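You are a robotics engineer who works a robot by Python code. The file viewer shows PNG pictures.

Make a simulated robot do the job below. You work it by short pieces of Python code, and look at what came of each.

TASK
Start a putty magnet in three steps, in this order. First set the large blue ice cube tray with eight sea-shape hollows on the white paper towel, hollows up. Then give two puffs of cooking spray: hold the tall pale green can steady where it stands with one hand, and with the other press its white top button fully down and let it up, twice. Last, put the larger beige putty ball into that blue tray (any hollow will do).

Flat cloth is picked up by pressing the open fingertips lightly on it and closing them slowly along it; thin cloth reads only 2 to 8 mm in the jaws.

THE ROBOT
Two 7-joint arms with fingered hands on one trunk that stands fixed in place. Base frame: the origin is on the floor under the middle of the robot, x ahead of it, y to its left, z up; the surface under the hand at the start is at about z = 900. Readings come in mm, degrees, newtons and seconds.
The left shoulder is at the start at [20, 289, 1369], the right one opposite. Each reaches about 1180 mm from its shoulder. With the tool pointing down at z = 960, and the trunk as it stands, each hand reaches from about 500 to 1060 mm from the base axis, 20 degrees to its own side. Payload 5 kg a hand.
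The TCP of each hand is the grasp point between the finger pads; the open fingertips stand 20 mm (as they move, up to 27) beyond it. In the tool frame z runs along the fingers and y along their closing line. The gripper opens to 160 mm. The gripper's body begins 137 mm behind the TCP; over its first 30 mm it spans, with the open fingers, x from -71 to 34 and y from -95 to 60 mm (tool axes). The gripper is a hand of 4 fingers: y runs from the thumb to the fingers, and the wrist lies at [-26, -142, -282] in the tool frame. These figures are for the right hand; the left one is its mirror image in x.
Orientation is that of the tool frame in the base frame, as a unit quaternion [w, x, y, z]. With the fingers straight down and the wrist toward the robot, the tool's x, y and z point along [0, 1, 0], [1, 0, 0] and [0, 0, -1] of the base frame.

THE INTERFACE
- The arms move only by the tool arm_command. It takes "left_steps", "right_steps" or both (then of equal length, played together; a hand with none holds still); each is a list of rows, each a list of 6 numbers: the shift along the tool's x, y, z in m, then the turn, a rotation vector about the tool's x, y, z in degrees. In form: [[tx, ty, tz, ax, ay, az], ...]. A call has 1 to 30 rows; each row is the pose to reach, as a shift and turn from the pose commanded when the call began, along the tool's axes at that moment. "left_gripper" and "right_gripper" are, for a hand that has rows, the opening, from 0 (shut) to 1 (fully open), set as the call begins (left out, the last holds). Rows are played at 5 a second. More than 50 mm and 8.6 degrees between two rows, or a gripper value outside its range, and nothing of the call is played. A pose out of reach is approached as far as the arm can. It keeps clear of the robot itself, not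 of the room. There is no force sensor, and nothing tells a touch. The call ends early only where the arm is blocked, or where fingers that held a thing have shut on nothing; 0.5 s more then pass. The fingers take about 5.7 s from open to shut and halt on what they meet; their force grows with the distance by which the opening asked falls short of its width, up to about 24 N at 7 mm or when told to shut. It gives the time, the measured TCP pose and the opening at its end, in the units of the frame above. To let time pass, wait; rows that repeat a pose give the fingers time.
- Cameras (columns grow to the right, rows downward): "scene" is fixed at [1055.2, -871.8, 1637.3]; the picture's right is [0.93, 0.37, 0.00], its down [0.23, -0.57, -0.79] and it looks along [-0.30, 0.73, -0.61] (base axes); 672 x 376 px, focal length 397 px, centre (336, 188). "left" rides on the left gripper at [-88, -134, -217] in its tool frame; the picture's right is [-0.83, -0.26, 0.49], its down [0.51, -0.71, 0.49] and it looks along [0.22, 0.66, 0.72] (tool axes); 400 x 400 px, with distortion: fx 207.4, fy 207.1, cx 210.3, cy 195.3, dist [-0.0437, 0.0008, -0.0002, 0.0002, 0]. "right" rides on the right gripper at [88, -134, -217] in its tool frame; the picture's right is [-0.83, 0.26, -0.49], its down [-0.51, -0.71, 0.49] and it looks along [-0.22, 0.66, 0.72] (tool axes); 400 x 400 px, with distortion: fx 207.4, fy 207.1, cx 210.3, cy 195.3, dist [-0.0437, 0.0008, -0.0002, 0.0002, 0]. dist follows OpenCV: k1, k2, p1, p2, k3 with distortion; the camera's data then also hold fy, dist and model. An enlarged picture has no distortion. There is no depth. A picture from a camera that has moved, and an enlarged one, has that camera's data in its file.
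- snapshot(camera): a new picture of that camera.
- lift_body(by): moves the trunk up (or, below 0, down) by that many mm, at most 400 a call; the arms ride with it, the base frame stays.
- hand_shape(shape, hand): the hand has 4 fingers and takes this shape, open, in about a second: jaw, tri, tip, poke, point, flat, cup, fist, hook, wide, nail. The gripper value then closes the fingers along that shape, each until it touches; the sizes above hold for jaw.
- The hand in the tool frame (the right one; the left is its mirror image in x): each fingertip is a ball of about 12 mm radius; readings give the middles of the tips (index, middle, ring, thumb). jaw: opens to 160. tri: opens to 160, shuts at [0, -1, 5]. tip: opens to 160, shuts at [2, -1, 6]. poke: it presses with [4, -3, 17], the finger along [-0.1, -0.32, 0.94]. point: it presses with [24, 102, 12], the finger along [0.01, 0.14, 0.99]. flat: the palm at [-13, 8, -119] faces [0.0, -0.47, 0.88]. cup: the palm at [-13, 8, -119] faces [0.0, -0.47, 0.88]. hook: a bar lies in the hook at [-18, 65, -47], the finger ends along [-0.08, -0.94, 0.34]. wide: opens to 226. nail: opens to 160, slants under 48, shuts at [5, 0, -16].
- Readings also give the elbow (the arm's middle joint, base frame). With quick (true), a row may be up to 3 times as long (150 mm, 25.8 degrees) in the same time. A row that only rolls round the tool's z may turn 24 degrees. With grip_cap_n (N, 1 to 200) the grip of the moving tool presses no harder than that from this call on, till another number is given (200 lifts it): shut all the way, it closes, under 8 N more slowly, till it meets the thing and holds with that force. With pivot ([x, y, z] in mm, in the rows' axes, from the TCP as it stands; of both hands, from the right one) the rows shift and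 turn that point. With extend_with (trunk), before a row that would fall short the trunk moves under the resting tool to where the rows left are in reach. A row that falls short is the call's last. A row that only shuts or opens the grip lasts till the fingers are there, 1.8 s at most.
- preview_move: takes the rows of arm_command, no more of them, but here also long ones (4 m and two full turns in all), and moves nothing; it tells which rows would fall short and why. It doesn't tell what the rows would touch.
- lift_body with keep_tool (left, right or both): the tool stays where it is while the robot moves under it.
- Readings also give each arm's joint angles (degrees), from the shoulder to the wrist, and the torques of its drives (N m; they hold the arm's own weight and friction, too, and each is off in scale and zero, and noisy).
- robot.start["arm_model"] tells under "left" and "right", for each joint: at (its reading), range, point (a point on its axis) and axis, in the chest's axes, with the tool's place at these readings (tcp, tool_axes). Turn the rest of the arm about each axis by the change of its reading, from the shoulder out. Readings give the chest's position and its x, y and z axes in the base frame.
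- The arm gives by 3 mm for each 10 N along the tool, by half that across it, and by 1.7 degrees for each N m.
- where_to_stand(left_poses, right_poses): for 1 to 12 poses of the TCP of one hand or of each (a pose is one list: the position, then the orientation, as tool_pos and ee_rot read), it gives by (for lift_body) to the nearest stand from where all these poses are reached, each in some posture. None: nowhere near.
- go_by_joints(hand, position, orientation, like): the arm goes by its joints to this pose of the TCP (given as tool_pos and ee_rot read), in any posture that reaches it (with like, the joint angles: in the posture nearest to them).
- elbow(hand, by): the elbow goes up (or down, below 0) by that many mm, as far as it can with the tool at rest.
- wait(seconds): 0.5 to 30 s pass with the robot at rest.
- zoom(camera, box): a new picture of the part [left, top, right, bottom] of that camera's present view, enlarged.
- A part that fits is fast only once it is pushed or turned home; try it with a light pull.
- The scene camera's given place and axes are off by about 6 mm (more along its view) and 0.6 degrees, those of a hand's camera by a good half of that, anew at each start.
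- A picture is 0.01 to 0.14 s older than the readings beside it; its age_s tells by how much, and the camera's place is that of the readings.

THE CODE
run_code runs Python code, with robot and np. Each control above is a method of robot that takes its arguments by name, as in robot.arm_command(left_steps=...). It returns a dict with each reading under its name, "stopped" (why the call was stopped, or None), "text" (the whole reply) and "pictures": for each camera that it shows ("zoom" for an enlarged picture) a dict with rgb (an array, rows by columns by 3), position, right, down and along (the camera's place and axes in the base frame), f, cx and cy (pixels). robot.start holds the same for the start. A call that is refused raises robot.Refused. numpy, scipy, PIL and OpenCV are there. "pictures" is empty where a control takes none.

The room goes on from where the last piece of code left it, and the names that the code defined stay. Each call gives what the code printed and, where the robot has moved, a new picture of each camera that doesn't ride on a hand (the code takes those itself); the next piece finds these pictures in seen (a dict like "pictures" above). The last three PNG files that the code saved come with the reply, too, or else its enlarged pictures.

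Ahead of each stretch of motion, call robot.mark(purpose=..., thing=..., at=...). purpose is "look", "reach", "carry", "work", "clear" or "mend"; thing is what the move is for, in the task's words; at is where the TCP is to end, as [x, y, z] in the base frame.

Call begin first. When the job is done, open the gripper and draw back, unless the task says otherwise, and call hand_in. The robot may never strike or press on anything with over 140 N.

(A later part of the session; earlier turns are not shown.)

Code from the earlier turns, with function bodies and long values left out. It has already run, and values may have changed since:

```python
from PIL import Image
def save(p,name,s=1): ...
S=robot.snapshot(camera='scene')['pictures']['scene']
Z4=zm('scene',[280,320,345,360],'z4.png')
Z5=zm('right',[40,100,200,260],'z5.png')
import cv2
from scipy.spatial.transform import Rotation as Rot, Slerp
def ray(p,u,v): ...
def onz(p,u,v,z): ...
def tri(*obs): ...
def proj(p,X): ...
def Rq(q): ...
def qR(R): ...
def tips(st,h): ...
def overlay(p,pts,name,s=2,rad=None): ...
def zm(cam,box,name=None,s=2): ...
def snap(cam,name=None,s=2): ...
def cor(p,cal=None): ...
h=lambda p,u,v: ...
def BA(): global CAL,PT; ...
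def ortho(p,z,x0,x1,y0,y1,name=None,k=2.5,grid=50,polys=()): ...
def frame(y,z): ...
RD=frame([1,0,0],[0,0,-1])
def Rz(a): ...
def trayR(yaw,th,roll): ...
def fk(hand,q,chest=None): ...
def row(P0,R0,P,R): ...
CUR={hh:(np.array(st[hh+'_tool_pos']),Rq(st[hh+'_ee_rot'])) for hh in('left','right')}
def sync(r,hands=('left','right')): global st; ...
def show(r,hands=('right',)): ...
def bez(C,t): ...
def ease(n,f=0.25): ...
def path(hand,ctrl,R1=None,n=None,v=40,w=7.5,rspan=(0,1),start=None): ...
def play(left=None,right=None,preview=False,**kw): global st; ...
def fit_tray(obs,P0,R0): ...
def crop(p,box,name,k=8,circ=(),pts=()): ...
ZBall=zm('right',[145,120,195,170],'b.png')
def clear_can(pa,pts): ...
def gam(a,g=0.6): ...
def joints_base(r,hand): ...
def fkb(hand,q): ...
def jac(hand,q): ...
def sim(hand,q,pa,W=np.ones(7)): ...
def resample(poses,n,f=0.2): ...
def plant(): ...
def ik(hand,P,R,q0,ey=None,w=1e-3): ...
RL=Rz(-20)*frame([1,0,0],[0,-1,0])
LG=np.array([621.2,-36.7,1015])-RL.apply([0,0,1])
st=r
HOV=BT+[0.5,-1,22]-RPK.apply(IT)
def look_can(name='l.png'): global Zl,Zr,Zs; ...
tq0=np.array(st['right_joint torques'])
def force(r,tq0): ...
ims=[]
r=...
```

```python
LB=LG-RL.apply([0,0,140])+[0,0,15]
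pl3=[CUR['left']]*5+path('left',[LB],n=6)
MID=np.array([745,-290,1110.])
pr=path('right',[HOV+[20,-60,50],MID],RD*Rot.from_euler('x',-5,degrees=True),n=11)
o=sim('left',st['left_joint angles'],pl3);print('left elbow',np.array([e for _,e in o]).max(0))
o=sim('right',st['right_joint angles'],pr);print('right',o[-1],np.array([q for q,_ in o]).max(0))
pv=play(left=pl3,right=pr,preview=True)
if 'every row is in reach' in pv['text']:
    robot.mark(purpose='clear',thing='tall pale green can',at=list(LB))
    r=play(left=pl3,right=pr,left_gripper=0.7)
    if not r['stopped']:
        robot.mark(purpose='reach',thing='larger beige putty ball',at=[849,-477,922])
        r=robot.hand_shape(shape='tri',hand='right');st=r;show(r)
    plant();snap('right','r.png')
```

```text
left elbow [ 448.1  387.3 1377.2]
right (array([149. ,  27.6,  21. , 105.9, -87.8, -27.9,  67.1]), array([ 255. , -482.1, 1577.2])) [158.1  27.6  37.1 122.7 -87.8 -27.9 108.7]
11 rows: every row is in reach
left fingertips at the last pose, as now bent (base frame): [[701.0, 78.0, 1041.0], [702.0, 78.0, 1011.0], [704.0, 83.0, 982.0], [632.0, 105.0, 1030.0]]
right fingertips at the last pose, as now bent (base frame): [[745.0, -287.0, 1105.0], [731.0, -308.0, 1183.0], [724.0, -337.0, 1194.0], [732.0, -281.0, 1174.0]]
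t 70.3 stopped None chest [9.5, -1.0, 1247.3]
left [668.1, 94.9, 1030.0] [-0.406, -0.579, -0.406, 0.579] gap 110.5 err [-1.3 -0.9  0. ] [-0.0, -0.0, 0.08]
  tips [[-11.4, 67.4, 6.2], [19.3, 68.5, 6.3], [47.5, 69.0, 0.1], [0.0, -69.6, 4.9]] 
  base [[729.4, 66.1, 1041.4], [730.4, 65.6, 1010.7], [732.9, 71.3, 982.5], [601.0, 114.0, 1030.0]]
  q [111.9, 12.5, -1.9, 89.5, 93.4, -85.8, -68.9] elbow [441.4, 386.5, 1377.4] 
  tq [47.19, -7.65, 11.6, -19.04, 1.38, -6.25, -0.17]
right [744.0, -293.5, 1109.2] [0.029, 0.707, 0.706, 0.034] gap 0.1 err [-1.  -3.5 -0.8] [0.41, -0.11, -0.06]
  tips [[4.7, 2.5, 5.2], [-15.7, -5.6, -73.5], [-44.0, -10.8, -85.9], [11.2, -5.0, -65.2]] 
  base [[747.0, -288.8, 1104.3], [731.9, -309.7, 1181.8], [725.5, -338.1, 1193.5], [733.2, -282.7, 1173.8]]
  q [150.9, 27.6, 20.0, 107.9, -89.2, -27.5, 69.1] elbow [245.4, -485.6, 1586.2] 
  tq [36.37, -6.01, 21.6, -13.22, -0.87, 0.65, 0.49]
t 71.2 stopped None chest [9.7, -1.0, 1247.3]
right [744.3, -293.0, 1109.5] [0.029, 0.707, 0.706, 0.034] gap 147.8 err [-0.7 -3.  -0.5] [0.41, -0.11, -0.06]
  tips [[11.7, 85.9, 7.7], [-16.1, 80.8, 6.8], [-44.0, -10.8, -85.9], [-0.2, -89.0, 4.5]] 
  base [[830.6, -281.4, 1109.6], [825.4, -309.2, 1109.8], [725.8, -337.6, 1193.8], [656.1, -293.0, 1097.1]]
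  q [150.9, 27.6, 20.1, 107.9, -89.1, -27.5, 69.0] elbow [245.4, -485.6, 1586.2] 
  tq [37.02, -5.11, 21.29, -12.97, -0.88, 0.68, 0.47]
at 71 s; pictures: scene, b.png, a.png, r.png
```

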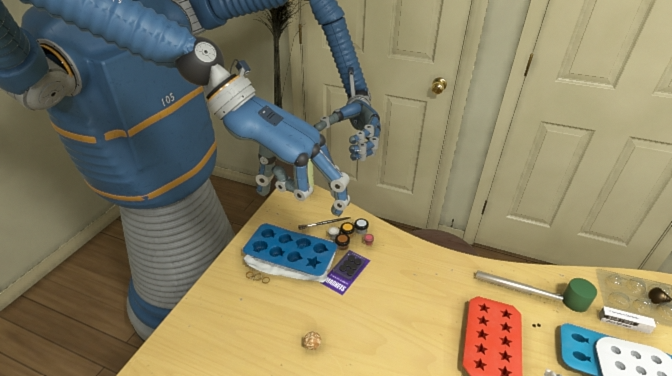

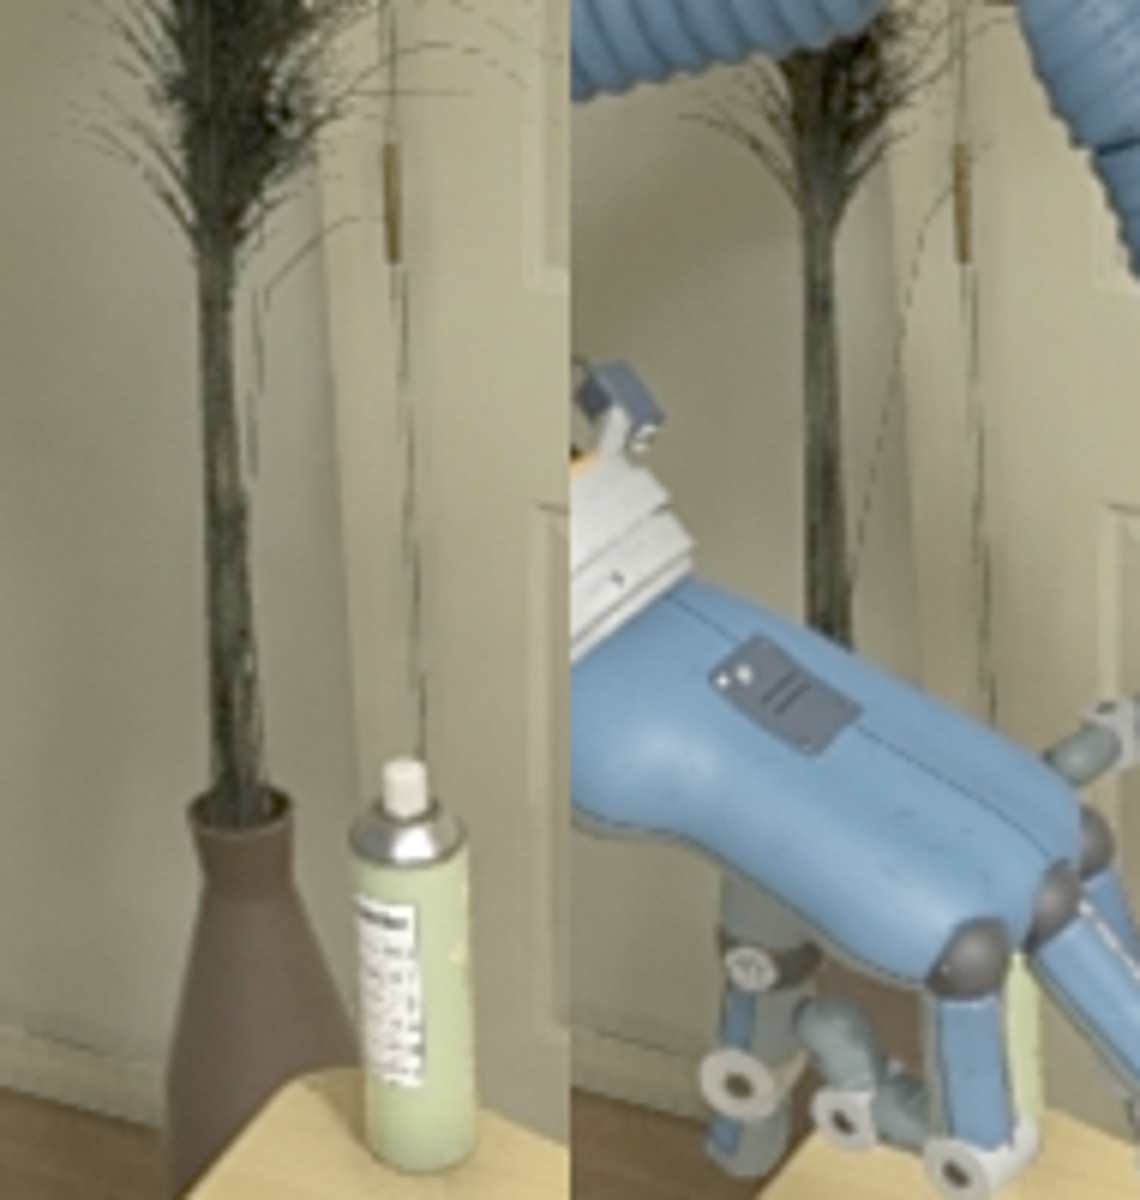

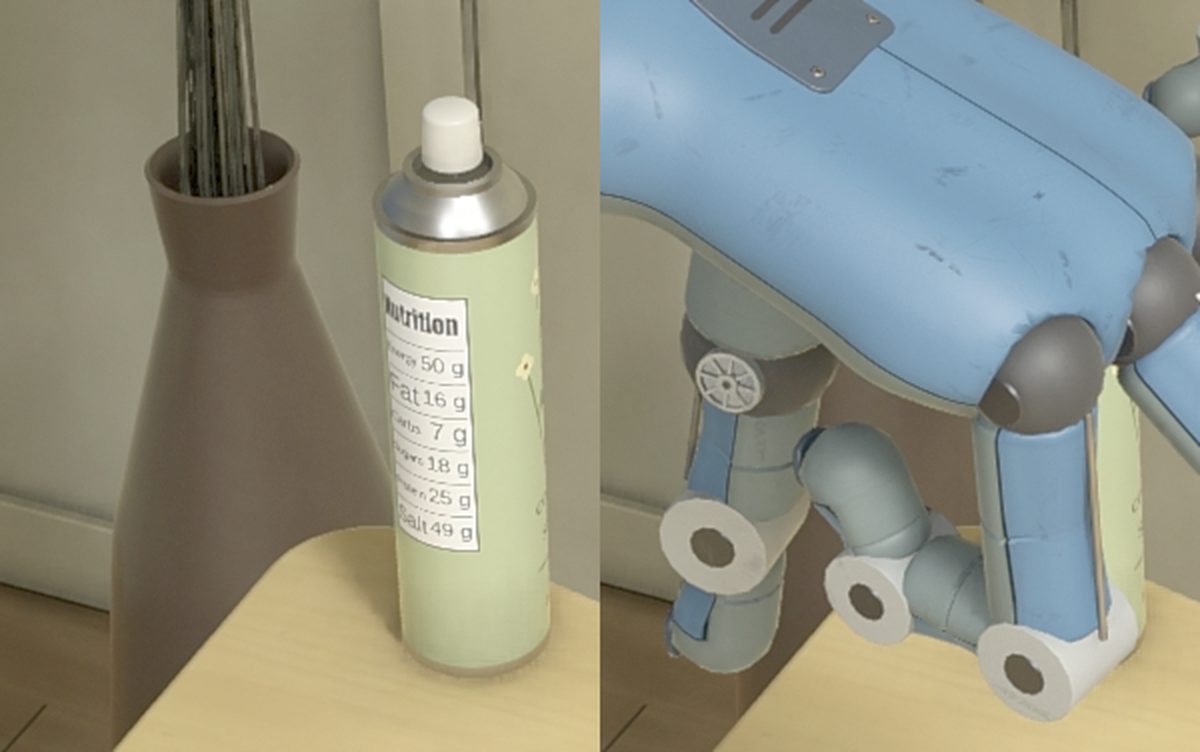

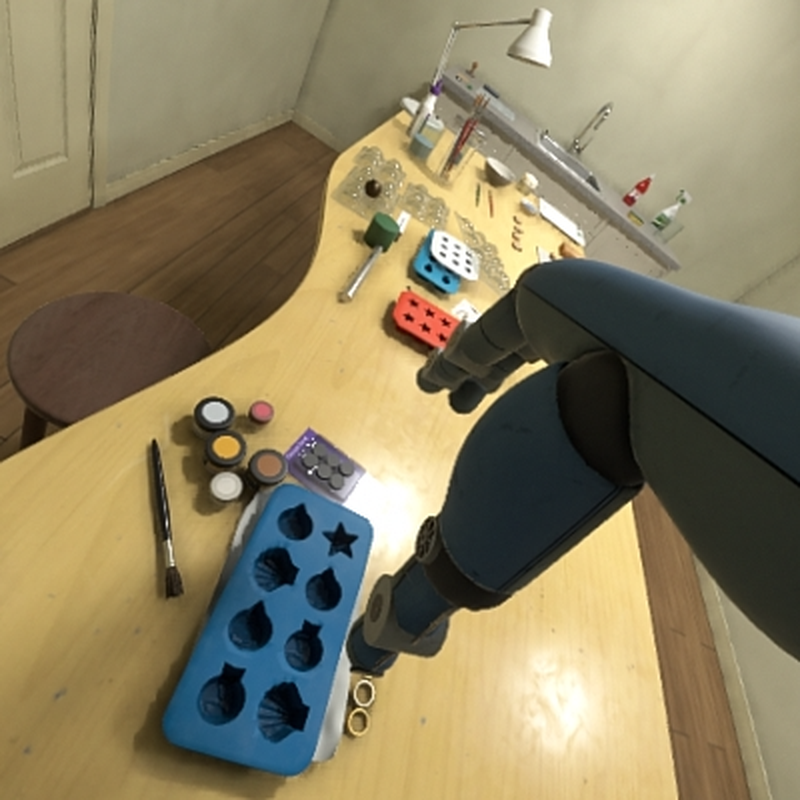

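```python
ZT=zm('right',[60,238,215,393],'r.png')
ZT2=zm('scene',[235,218,345,285],'a.png')
ortho(ZT,925,585,815,-345,-215,'b.png',5,10)
print(tri(h(cor(ZBall),304,260),(cor(Z4),337,195),h(cor(Z5),743,505)))
B=tri(h(cor(ZBall),304,260),(cor(Z4),337,195),h(cor(Z5),743,505))[0]
def angdiam(p,a,b):
    o,d1=ray(cor(p),*a);_,d2=ray(cor(p),*b);return 2*np.sin(np.arccos(d1@d2)/2)*np.linalg.norm(B-o)
print(angdiam(ZBall,(82,128),(222,132)),angdiam(ZBall,(150,58),(156,201)),angdiam(ZBall,(195,80),(114,188)),angdiam(Z4,(255,195),(419,195)),angdiam(Z4,(337,106),(337,284)))
```

```text
(array([ 849.6, -477.3,  915.1]), array([0.7, 0.6, 0.5]))
34.351622100307516 34.55446123213585 33.83538690396348 34.22997691761191 34.74018506632402
at 71 s; pictures: r.png, a.png, b.png
```

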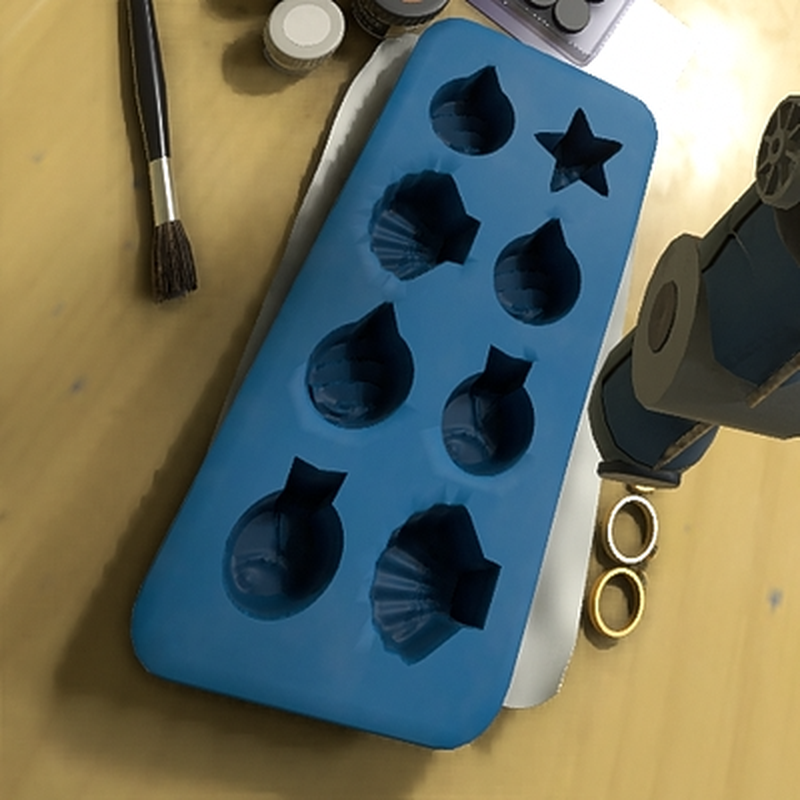

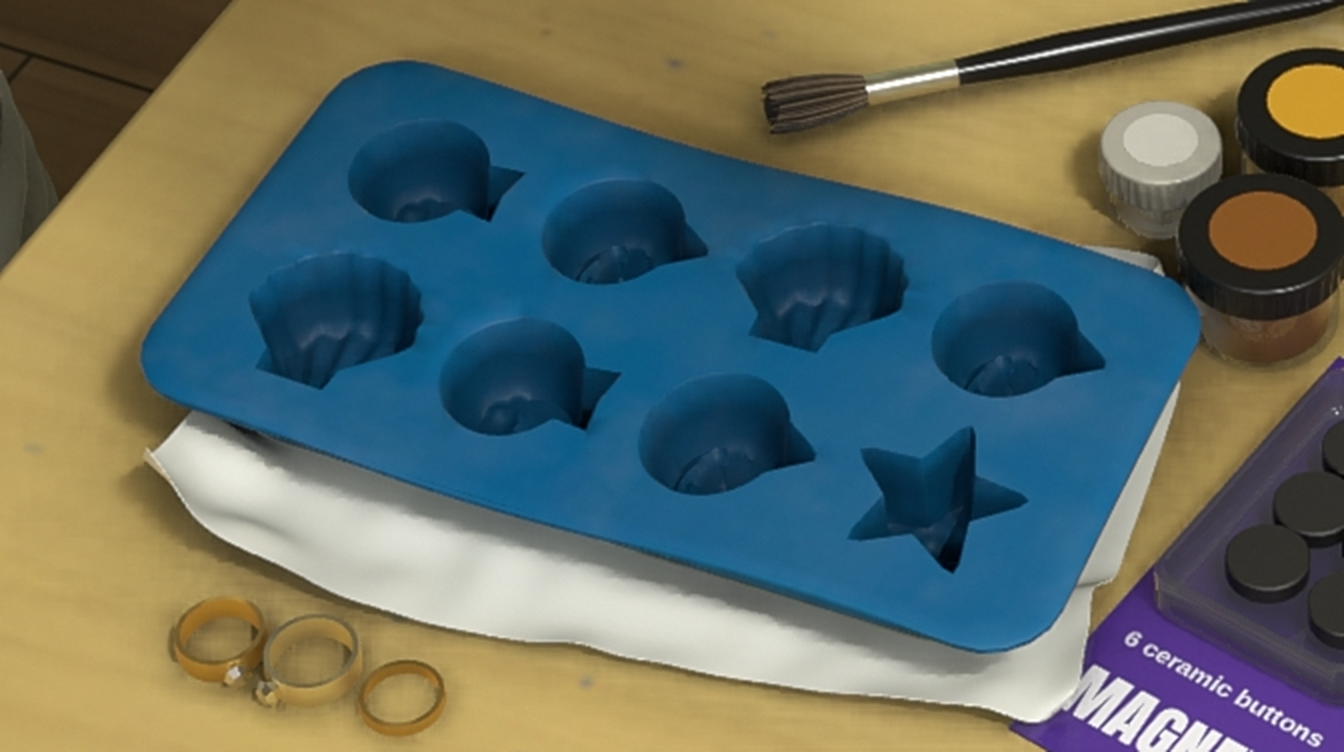

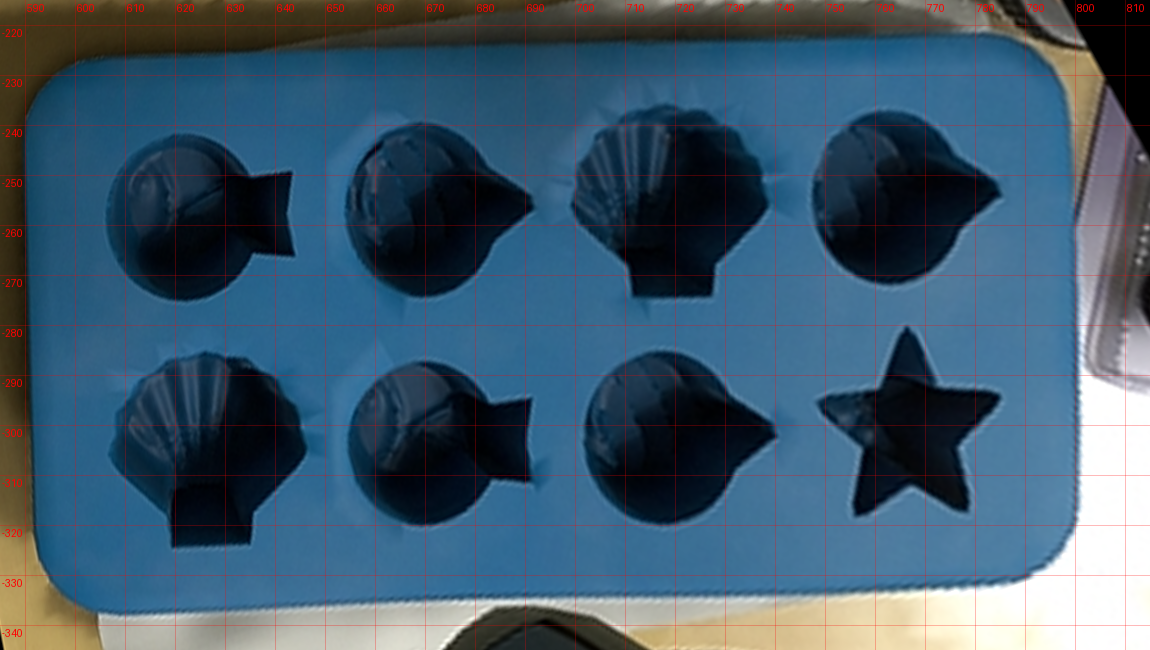

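```python
ob=[(n,h(ZT2,*uv)) for n,uv in dict(d4=(1107,365),d3=(817,459),d2=(710,250),f1a=(527,172),f1b=(489,221),f2a=(623,372),f2b=(586,430),s1=(973,425),s2=(1029,500),s3=(952,574),s4=(848,540),s5=(861,448),sh3a=(749,333),sh3b=(816,352),sh1a=(256,368),sh1b=(321,389)).items()]
ob2=[(n,h(ZT,*uv)) for n,uv in dict(d4=(494,63),d3=(560,217),d2=(391,300),f1a=(295,456),f1b=(348,472),f2a=(490,346),f2b=(533,360),s1=(534,135),s2=(582,106),s3=(623,145),s4=(608,197),s5=(551,192),sh3a=(464,265),sh3b=(479,221),sh1a=(484,630),sh1b=(502,566)).items()]
Pt,Rt=fit_tray(ob+ob2,np.array([696,-279,925.]),Rz(1))
HS=onz(cor(ZT),*proj(cor(ZT),[718.7,-252.3,925])[0],Pt[2]);HS_T=Rt.inv().apply(HS-Pt);print('hollow',HS,HS_T)
BG=B+[-1,1.5,8]
robot.mark(purpose='reach',thing='larger beige putty ball',at=list(BG))
pr=path('right',[BG+[-10,20,130],BG+[0,0,42]],RD,n=14)
o=sim('right',st['right_joint angles'],pr);print('right',o[-1])
pv=play(right=pr,preview=True)
if 'every row is in reach' in pv['text']:
    r=play(right=pr,right_gripper=0.38)
    Zr=zm('right',[130,170,270,310]);overlay(cor(Zr),list(tips(st,'right'))+[B],'r.png',2,12)
    Zs=zm('scene',[250,290,375,365]);overlay(cor(Zs),list(tips(st,'right'))+[B],'a.png',2,12)
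```

```text
tray [ 696.5 -280.9  925. ] ZYX [1.2 0.7 0.6] rms 0.66
hollow [ 718.7 -252.3  925. ] [22.8 28.1  0. ]
right (array([122.7,  40.5,  29.4,  76.3, -70.7, -28.2,  26.2]), array([ 331.8, -563.5, 1413.8]))
14 rows: every row is in reach
right fingertips at the last pose, as now bent (base frame): [[934.0, -463.0, 959.0], [935.0, -494.0, 959.0], [835.0, -523.0, 1051.0], [754.0, -477.0, 962.0]]
t 75.3 stopped None chest [10.9, -2.1, 1248.2]
right [846.5, -479.5, 965.2] [-0.002, 0.711, 0.703, 0.003] gap 60.8 err [-2.1 -3.7  0.1] [0.41, -0.08, -0.65]
  tips [[15.3, 41.8, 5.9], [-15.0, 43.6, 6.2], [-44.0, -10.8, -85.9], [0.1, -44.3, 5.2]] 
  base [[888.5, -464.6, 959.5], [889.9, -494.9, 959.0], [835.1, -524.0, 1050.8], [802.2, -478.9, 959.9]]
  q [125.4, 41.0, 27.3, 79.4, -72.5, -27.3, 29.2] elbow [321.8, -571.5, 1426.6] 
  tq [44.69, -10.86, 26.45, -10.69, -0.12, 1.92, 0.48]
at 75 s; pictures: scene, r.png, a.png
```

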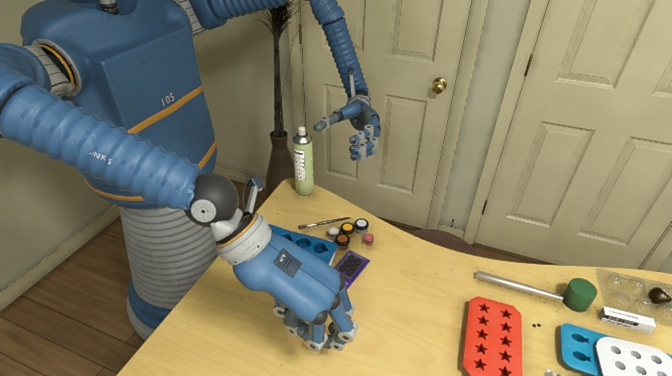

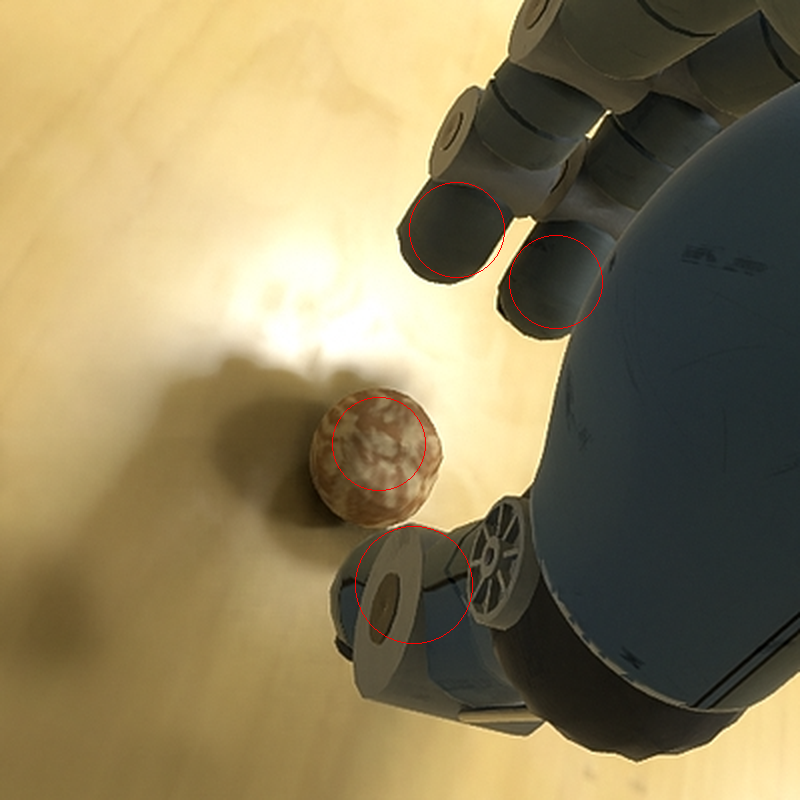

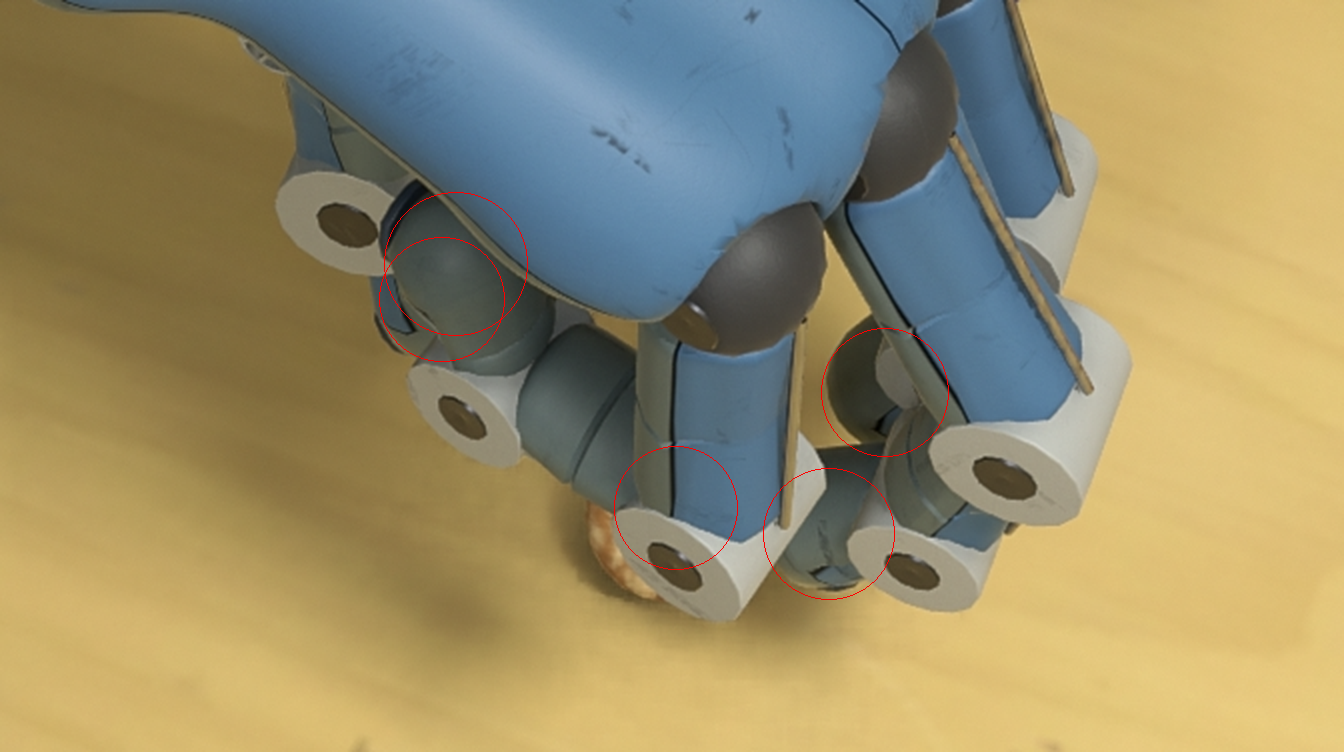

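```python
r=play(right=path('right',[[849.5,-475.3,922.7]],n=4),right_gripper=0.32)
print(tips(st,'right')-B)
Zr=zm('right',[130,170,270,310]);overlay(cor(Zr),list(tips(st,'right'))+[B],'r.png',2,12)
Zs=zm('scene',[250,300,375,375]);overlay(cor(Zs),list(tips(st,'right'))+[B],'a.png',2,12)
uv=proj(cor(snap('left')),B)[0];Zl=zm('left',[int(uv[0]-30),int(uv[1]-30),int(uv[0]+30),int(uv[1]+30)],'l.png')
```

```text
t 76.7 stopped None chest [11.0, -2.0, 1248.2]
right [847.4, -477.1, 923.9] [-0.002, 0.71, 0.704, 0.003] gap 52.1 err [-2.1 -1.8  1.2] [0.41, -0.08, -0.49]
  tips [[16.3, 38.7, 5.8], [-15.1, 37.3, 6.2], [-45.0, -10.6, -87.3], [-0.4, -39.7, 3.9]] 
  base [[886.2, -461.1, 918.3], [884.6, -492.5, 917.6], [836.3, -522.6, 1010.9], [807.7, -477.1, 919.9]]
  q [122.5, 39.4, 25.0, 79.1, -73.7, -22.8, 31.8] elbow [336.4, -561.3, 1416.1] 
  tq [45.6, -9.77, 25.41, -10.65, -0.14, 1.86, 0.39]
[[ 36.7  16.3   3.1]
 [ 35.  -15.1   2.5]
 [-13.3 -45.3  95.7]
 [-41.8   0.2   4.8]]
at 77 s; pictures: scene, r.png, a.png, l.png
```

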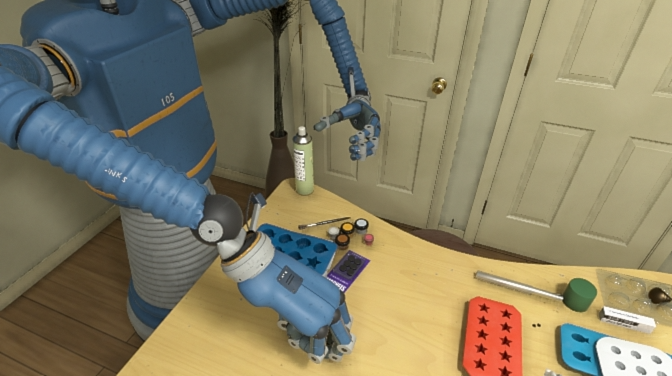

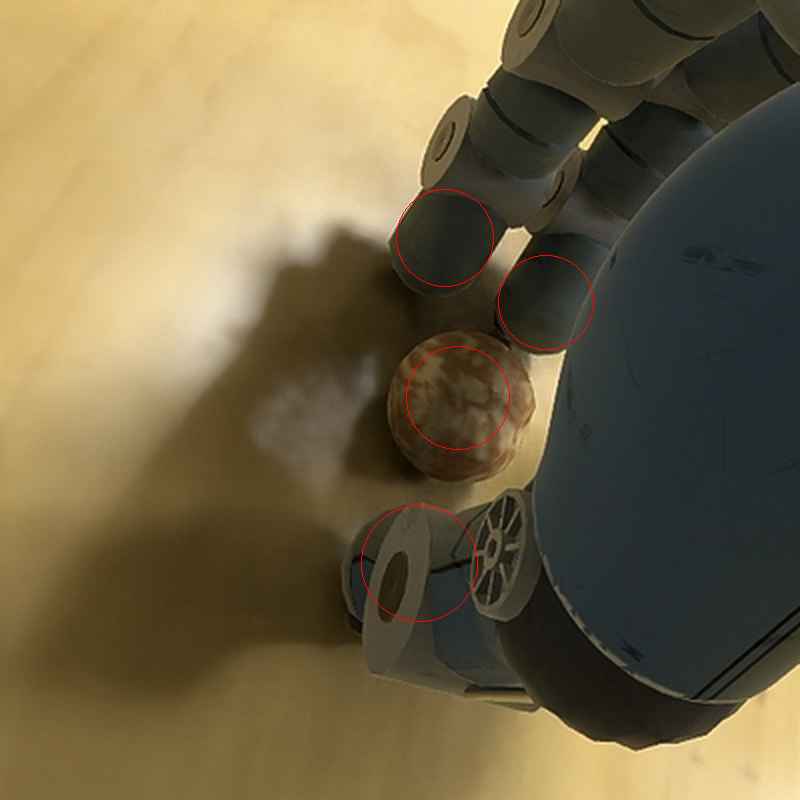

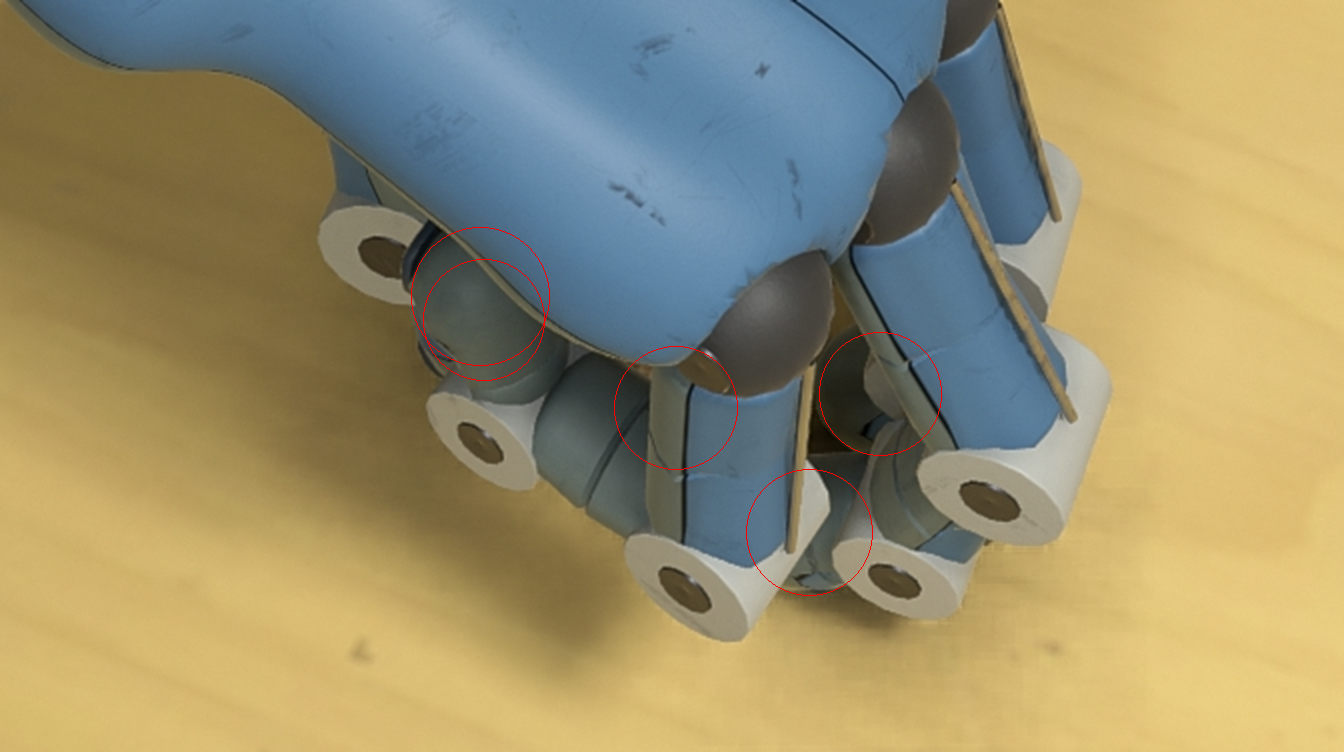

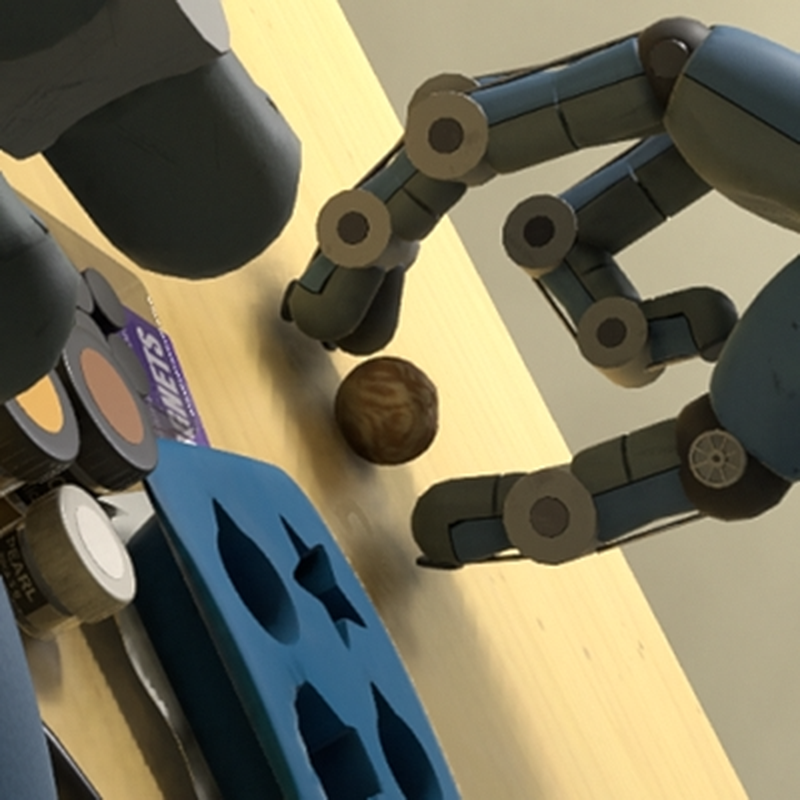

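```python
r=play(right=path('right',[[849.5,-475.5,921.5]],n=5),right_gripper=0.15,grip_cap_n=8)
print(tips(st,'right')-B)
Zr=zm('right',[130,170,270,310],'r.png')
Zl=zm('left',[int(uv[0]-30),int(uv[1]-30),int(uv[0]+30),int(uv[1]+30)],'l.png')
```

```text
t 79.2 stopped None chest [10.8, -1.9, 1248.2]
right [847.4, -477.4, 923.3] [-0.002, 0.71, 0.704, 0.003] gap 21.8 err [-2.1 -1.9  1.8] [0.41, -0.08, -0.49]
  tips [[15.5, 20.2, 7.1], [-15.0, 21.7, 5.7], [-44.9, -9.6, -93.5], [0.4, -27.3, 4.9]] 
  base [[867.7, -462.0, 916.3], [869.0, -492.5, 917.5], [837.3, -522.9, 1016.5], [820.1, -476.7, 918.4]]
  q [122.4, 39.4, 25.0, 79.0, -73.7, -22.7, 31.8] elbow [339.5, -557.5, 1412.1] 
  tq [42.78, -8.46, 23.83, -10.47, 0.02, 1.51, 0.39]
[[ 18.2  15.3   1.2]
 [ 19.4 -15.2   2.4]
 [-12.3 -45.5 101.3]
 [-29.4   0.6   3.2]]
at 79 s; pictures: scene, r.png, l.png
```

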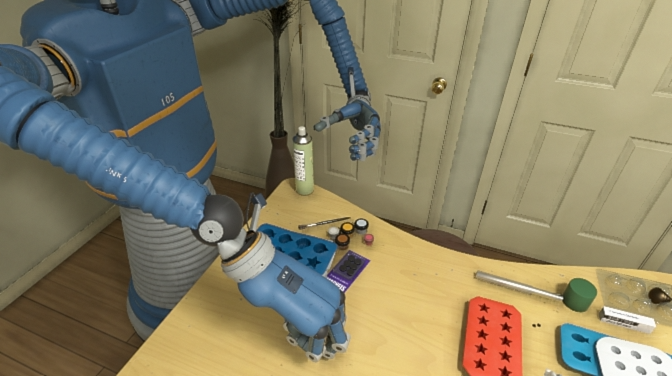

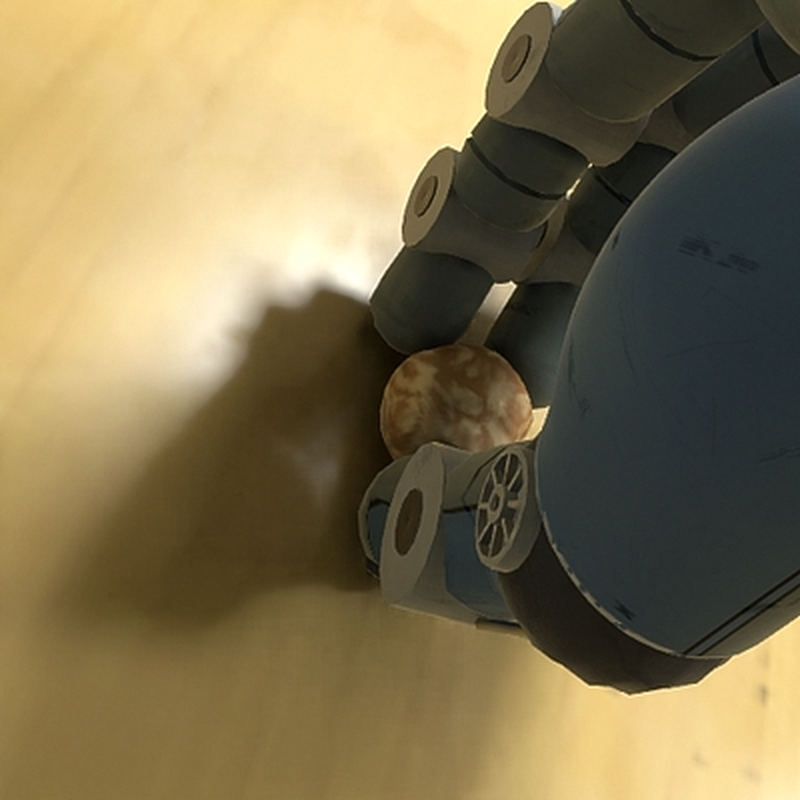

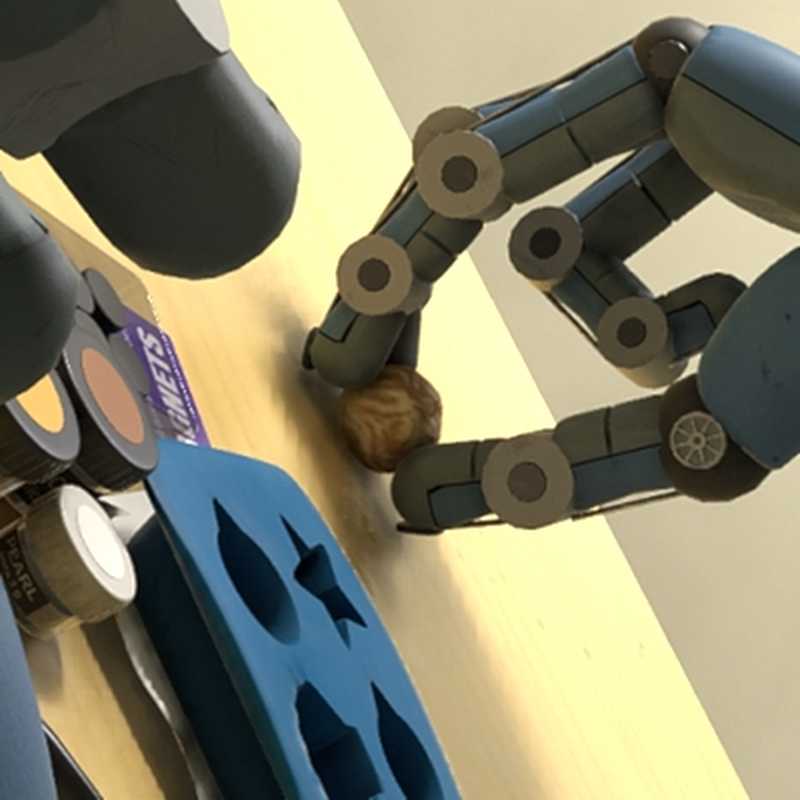

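```python
r=play(right=[CUR['right']],right_gripper=0.11)
print(tips(st,'right')-B)
Zr=zm('right',[130,170,270,310],'r.png')
Zl=zm('left',[int(uv[0]-30),int(uv[1]-30),int(uv[0]+30),int(uv[1]+30)],'l.png')
```

```text
t 80.2 stopped None chest [10.8, -1.9, 1248.2]
right [847.3, -477.4, 923.2] [-0.002, 0.71, 0.704, 0.003] gap 18.9 err [-2.2 -1.9  1.7] [0.41, -0.08, -0.49]
  tips [[14.8, 19.1, 7.6], [-15.9, 20.7, 5.6], [-45.0, -8.0, -101.3], [0.0, -24.2, 4.5]] 
  base [[866.5, -462.7, 915.7], [867.9, -493.4, 917.5], [838.8, -523.0, 1024.2], [823.1, -477.2, 918.7]]
  q [122.4, 39.4, 24.9, 79.1, -73.7, -22.6, 31.9] elbow [339.5, -557.5, 1412.1] 
  tq [43.19, -8.9, 23.83, -10.98, 0.0, 1.47, 0.27]
[[ 17.   14.6   0.6]
 [ 18.3 -16.1   2.4]
 [-10.8 -45.7 109. ]
 [-26.4   0.2   3.5]]
at 80 s; pictures: scene, r.png, l.png
```

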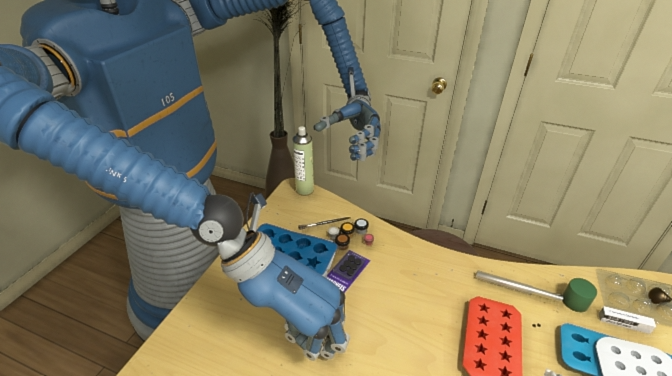

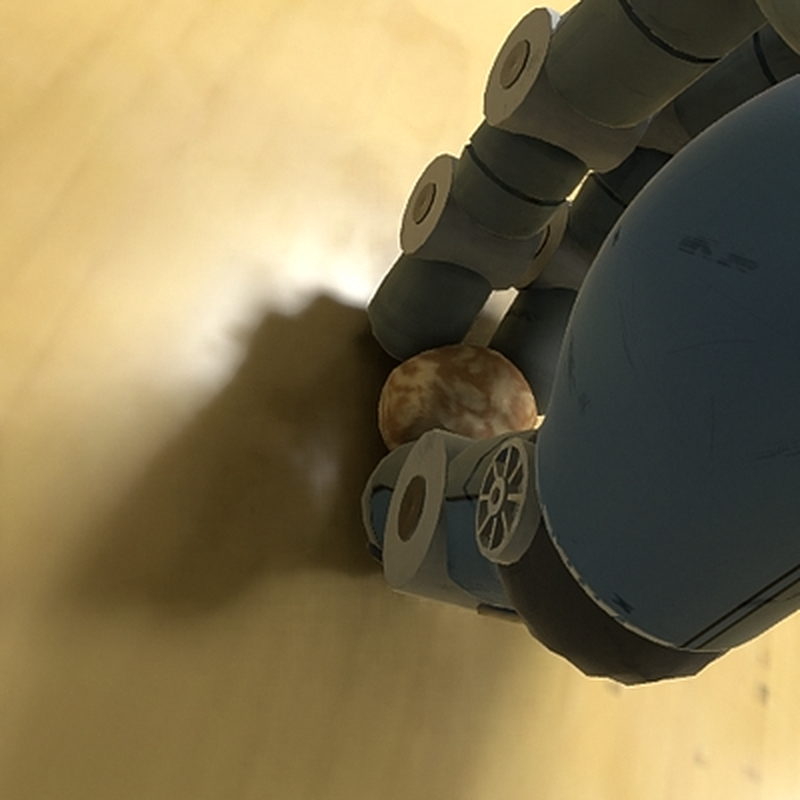

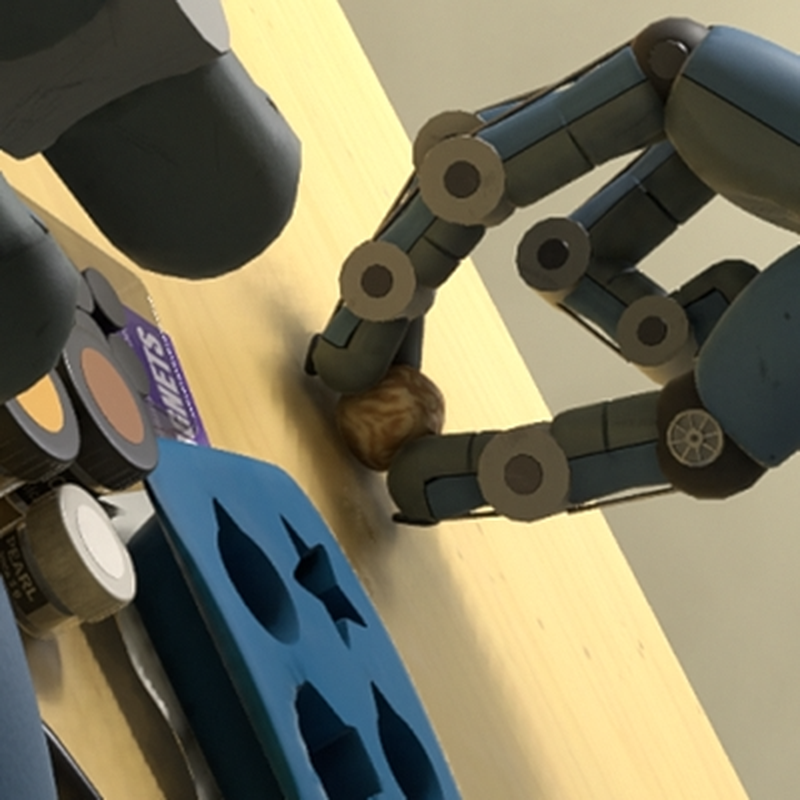

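```python
BALL_T=Rq(st['right_ee_rot']).inv().apply(np.array([847.3,-477.6,916])-np.array(st['right_tool_pos']));print(BALL_T)
HD=np.array([717.8,-302.2,924.6])
robot.mark(purpose='carry',thing='larger beige putty ball',at=list(HD+[0,0,22]))
P=CUR['right'][0]
r=play(right=path('right',[P+[-2,3,22]],n=3))
Zr2=zm('right',[130,170,270,310])
m=cv2.matchTemplate(cv2.cvtColor(Zr2['rgb'],cv2.COLOR_RGB2GRAY)[160:235,180:280],cv2.cvtColor(Zr['rgb'],cv2.COLOR_RGB2GRAY)[178:213,205:255],cv2.TM_CCOEFF_NORMED)
_,mx,_,loc=cv2.minMaxLoc(m);print('match',mx,loc,'expected (25,18)')
if not r['stopped'] and mx>0.7 and abs(loc[0]-25)<=4 and abs(loc[1]-18)<=4:
    T_=HD+[0.5,-0.5,42]
    pr=path('right',[P+[-10,15,80],T_+[10,-15,35],T_],v=30)
    pv=play(right=pr,preview=True)
    if 'every row is in reach' in pv['text']: r=play(right=pr)
def look_ball():
    global Zr,Zl,Zs
    X=np.array(st['right_tool_pos'])+[0,0,-15]
    Zr=zm('right',[130,170,270,310],'r.png')
    uv=proj(cor(snap('left')),X)[0];Zl=zm('left',[int(uv[0]-30),int(uv[1]-30),int(uv[0]+30),int(uv[1]+30)],'l.png')
    uv=proj(cor(S),X)[0];Zs=zm('scene',[int(uv[0]-55),int(uv[1]-32),int(uv[0]+55),int(uv[1]+32)],'a.png')
look_ball()
```

```text
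[-0.3 -0.   7.2]
t 81.5 stopped None chest [11.5, -1.3, 1248.6]
right [845.5, -474.9, 944.0] [-0.002, 0.71, 0.704, 0.002] gap 15.3 err [-2.  -2.4  0.5] [0.32, 0.0, -0.49]
  tips [[16.2, 18.0, 6.9], [-16.4, 20.0, 6.8], [-45.1, -10.7, -91.4], [-0.4, -25.3, 5.4]] 
  base [[863.6, -458.8, 937.2], [865.4, -491.4, 937.1], [834.4, -520.4, 1035.1], [820.2, -475.1, 938.6]]
  q [124.2, 40.2, 26.1, 80.0, -74.1, -25.0, 31.7] elbow [327.3, -566.0, 1420.4] 
  tq [44.36, -10.24, 26.66, -11.05, 0.02, 1.7, 0.38]
match 0.9353609681129456 (23, 22) expected (25,18)
11 rows: every row is in reach
right fingertips at the last pose, as now bent (base frame): [[735.0, -288.0, 960.0], [737.0, -320.0, 960.0], [705.0, -349.0, 1057.0], [691.0, -304.0, 961.0]]
t 85.1 stopped None chest [10.8, -0.5, 1247.2]
right [716.2, -304.2, 966.8] [-0.002, 0.71, 0.704, 0.002] gap 15.2 err [-2.1 -1.5  0.2] [0.32, 0.0, -0.49]
  tips [[16.2, 18.0, 6.9], [-16.0, 20.8, 5.6], [-45.1, -11.0, -89.1], [-0.4, -25.3, 5.4]] 
  base [[734.3, -288.1, 960.0], [736.9, -320.3, 961.1], [704.8, -349.7, 1055.6], [690.9, -304.4, 961.4]]
  q [140.0, 28.3, 17.7, 111.1, -110.3, -24.9, 88.6] elbow [302.7, -487.3, 1534.0] 
  tq [38.07, -5.81, 21.18, -10.37, -0.65, -0.12, 0.3]
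at 85 s; pictures: scene, r.png, l.png, a.png
```

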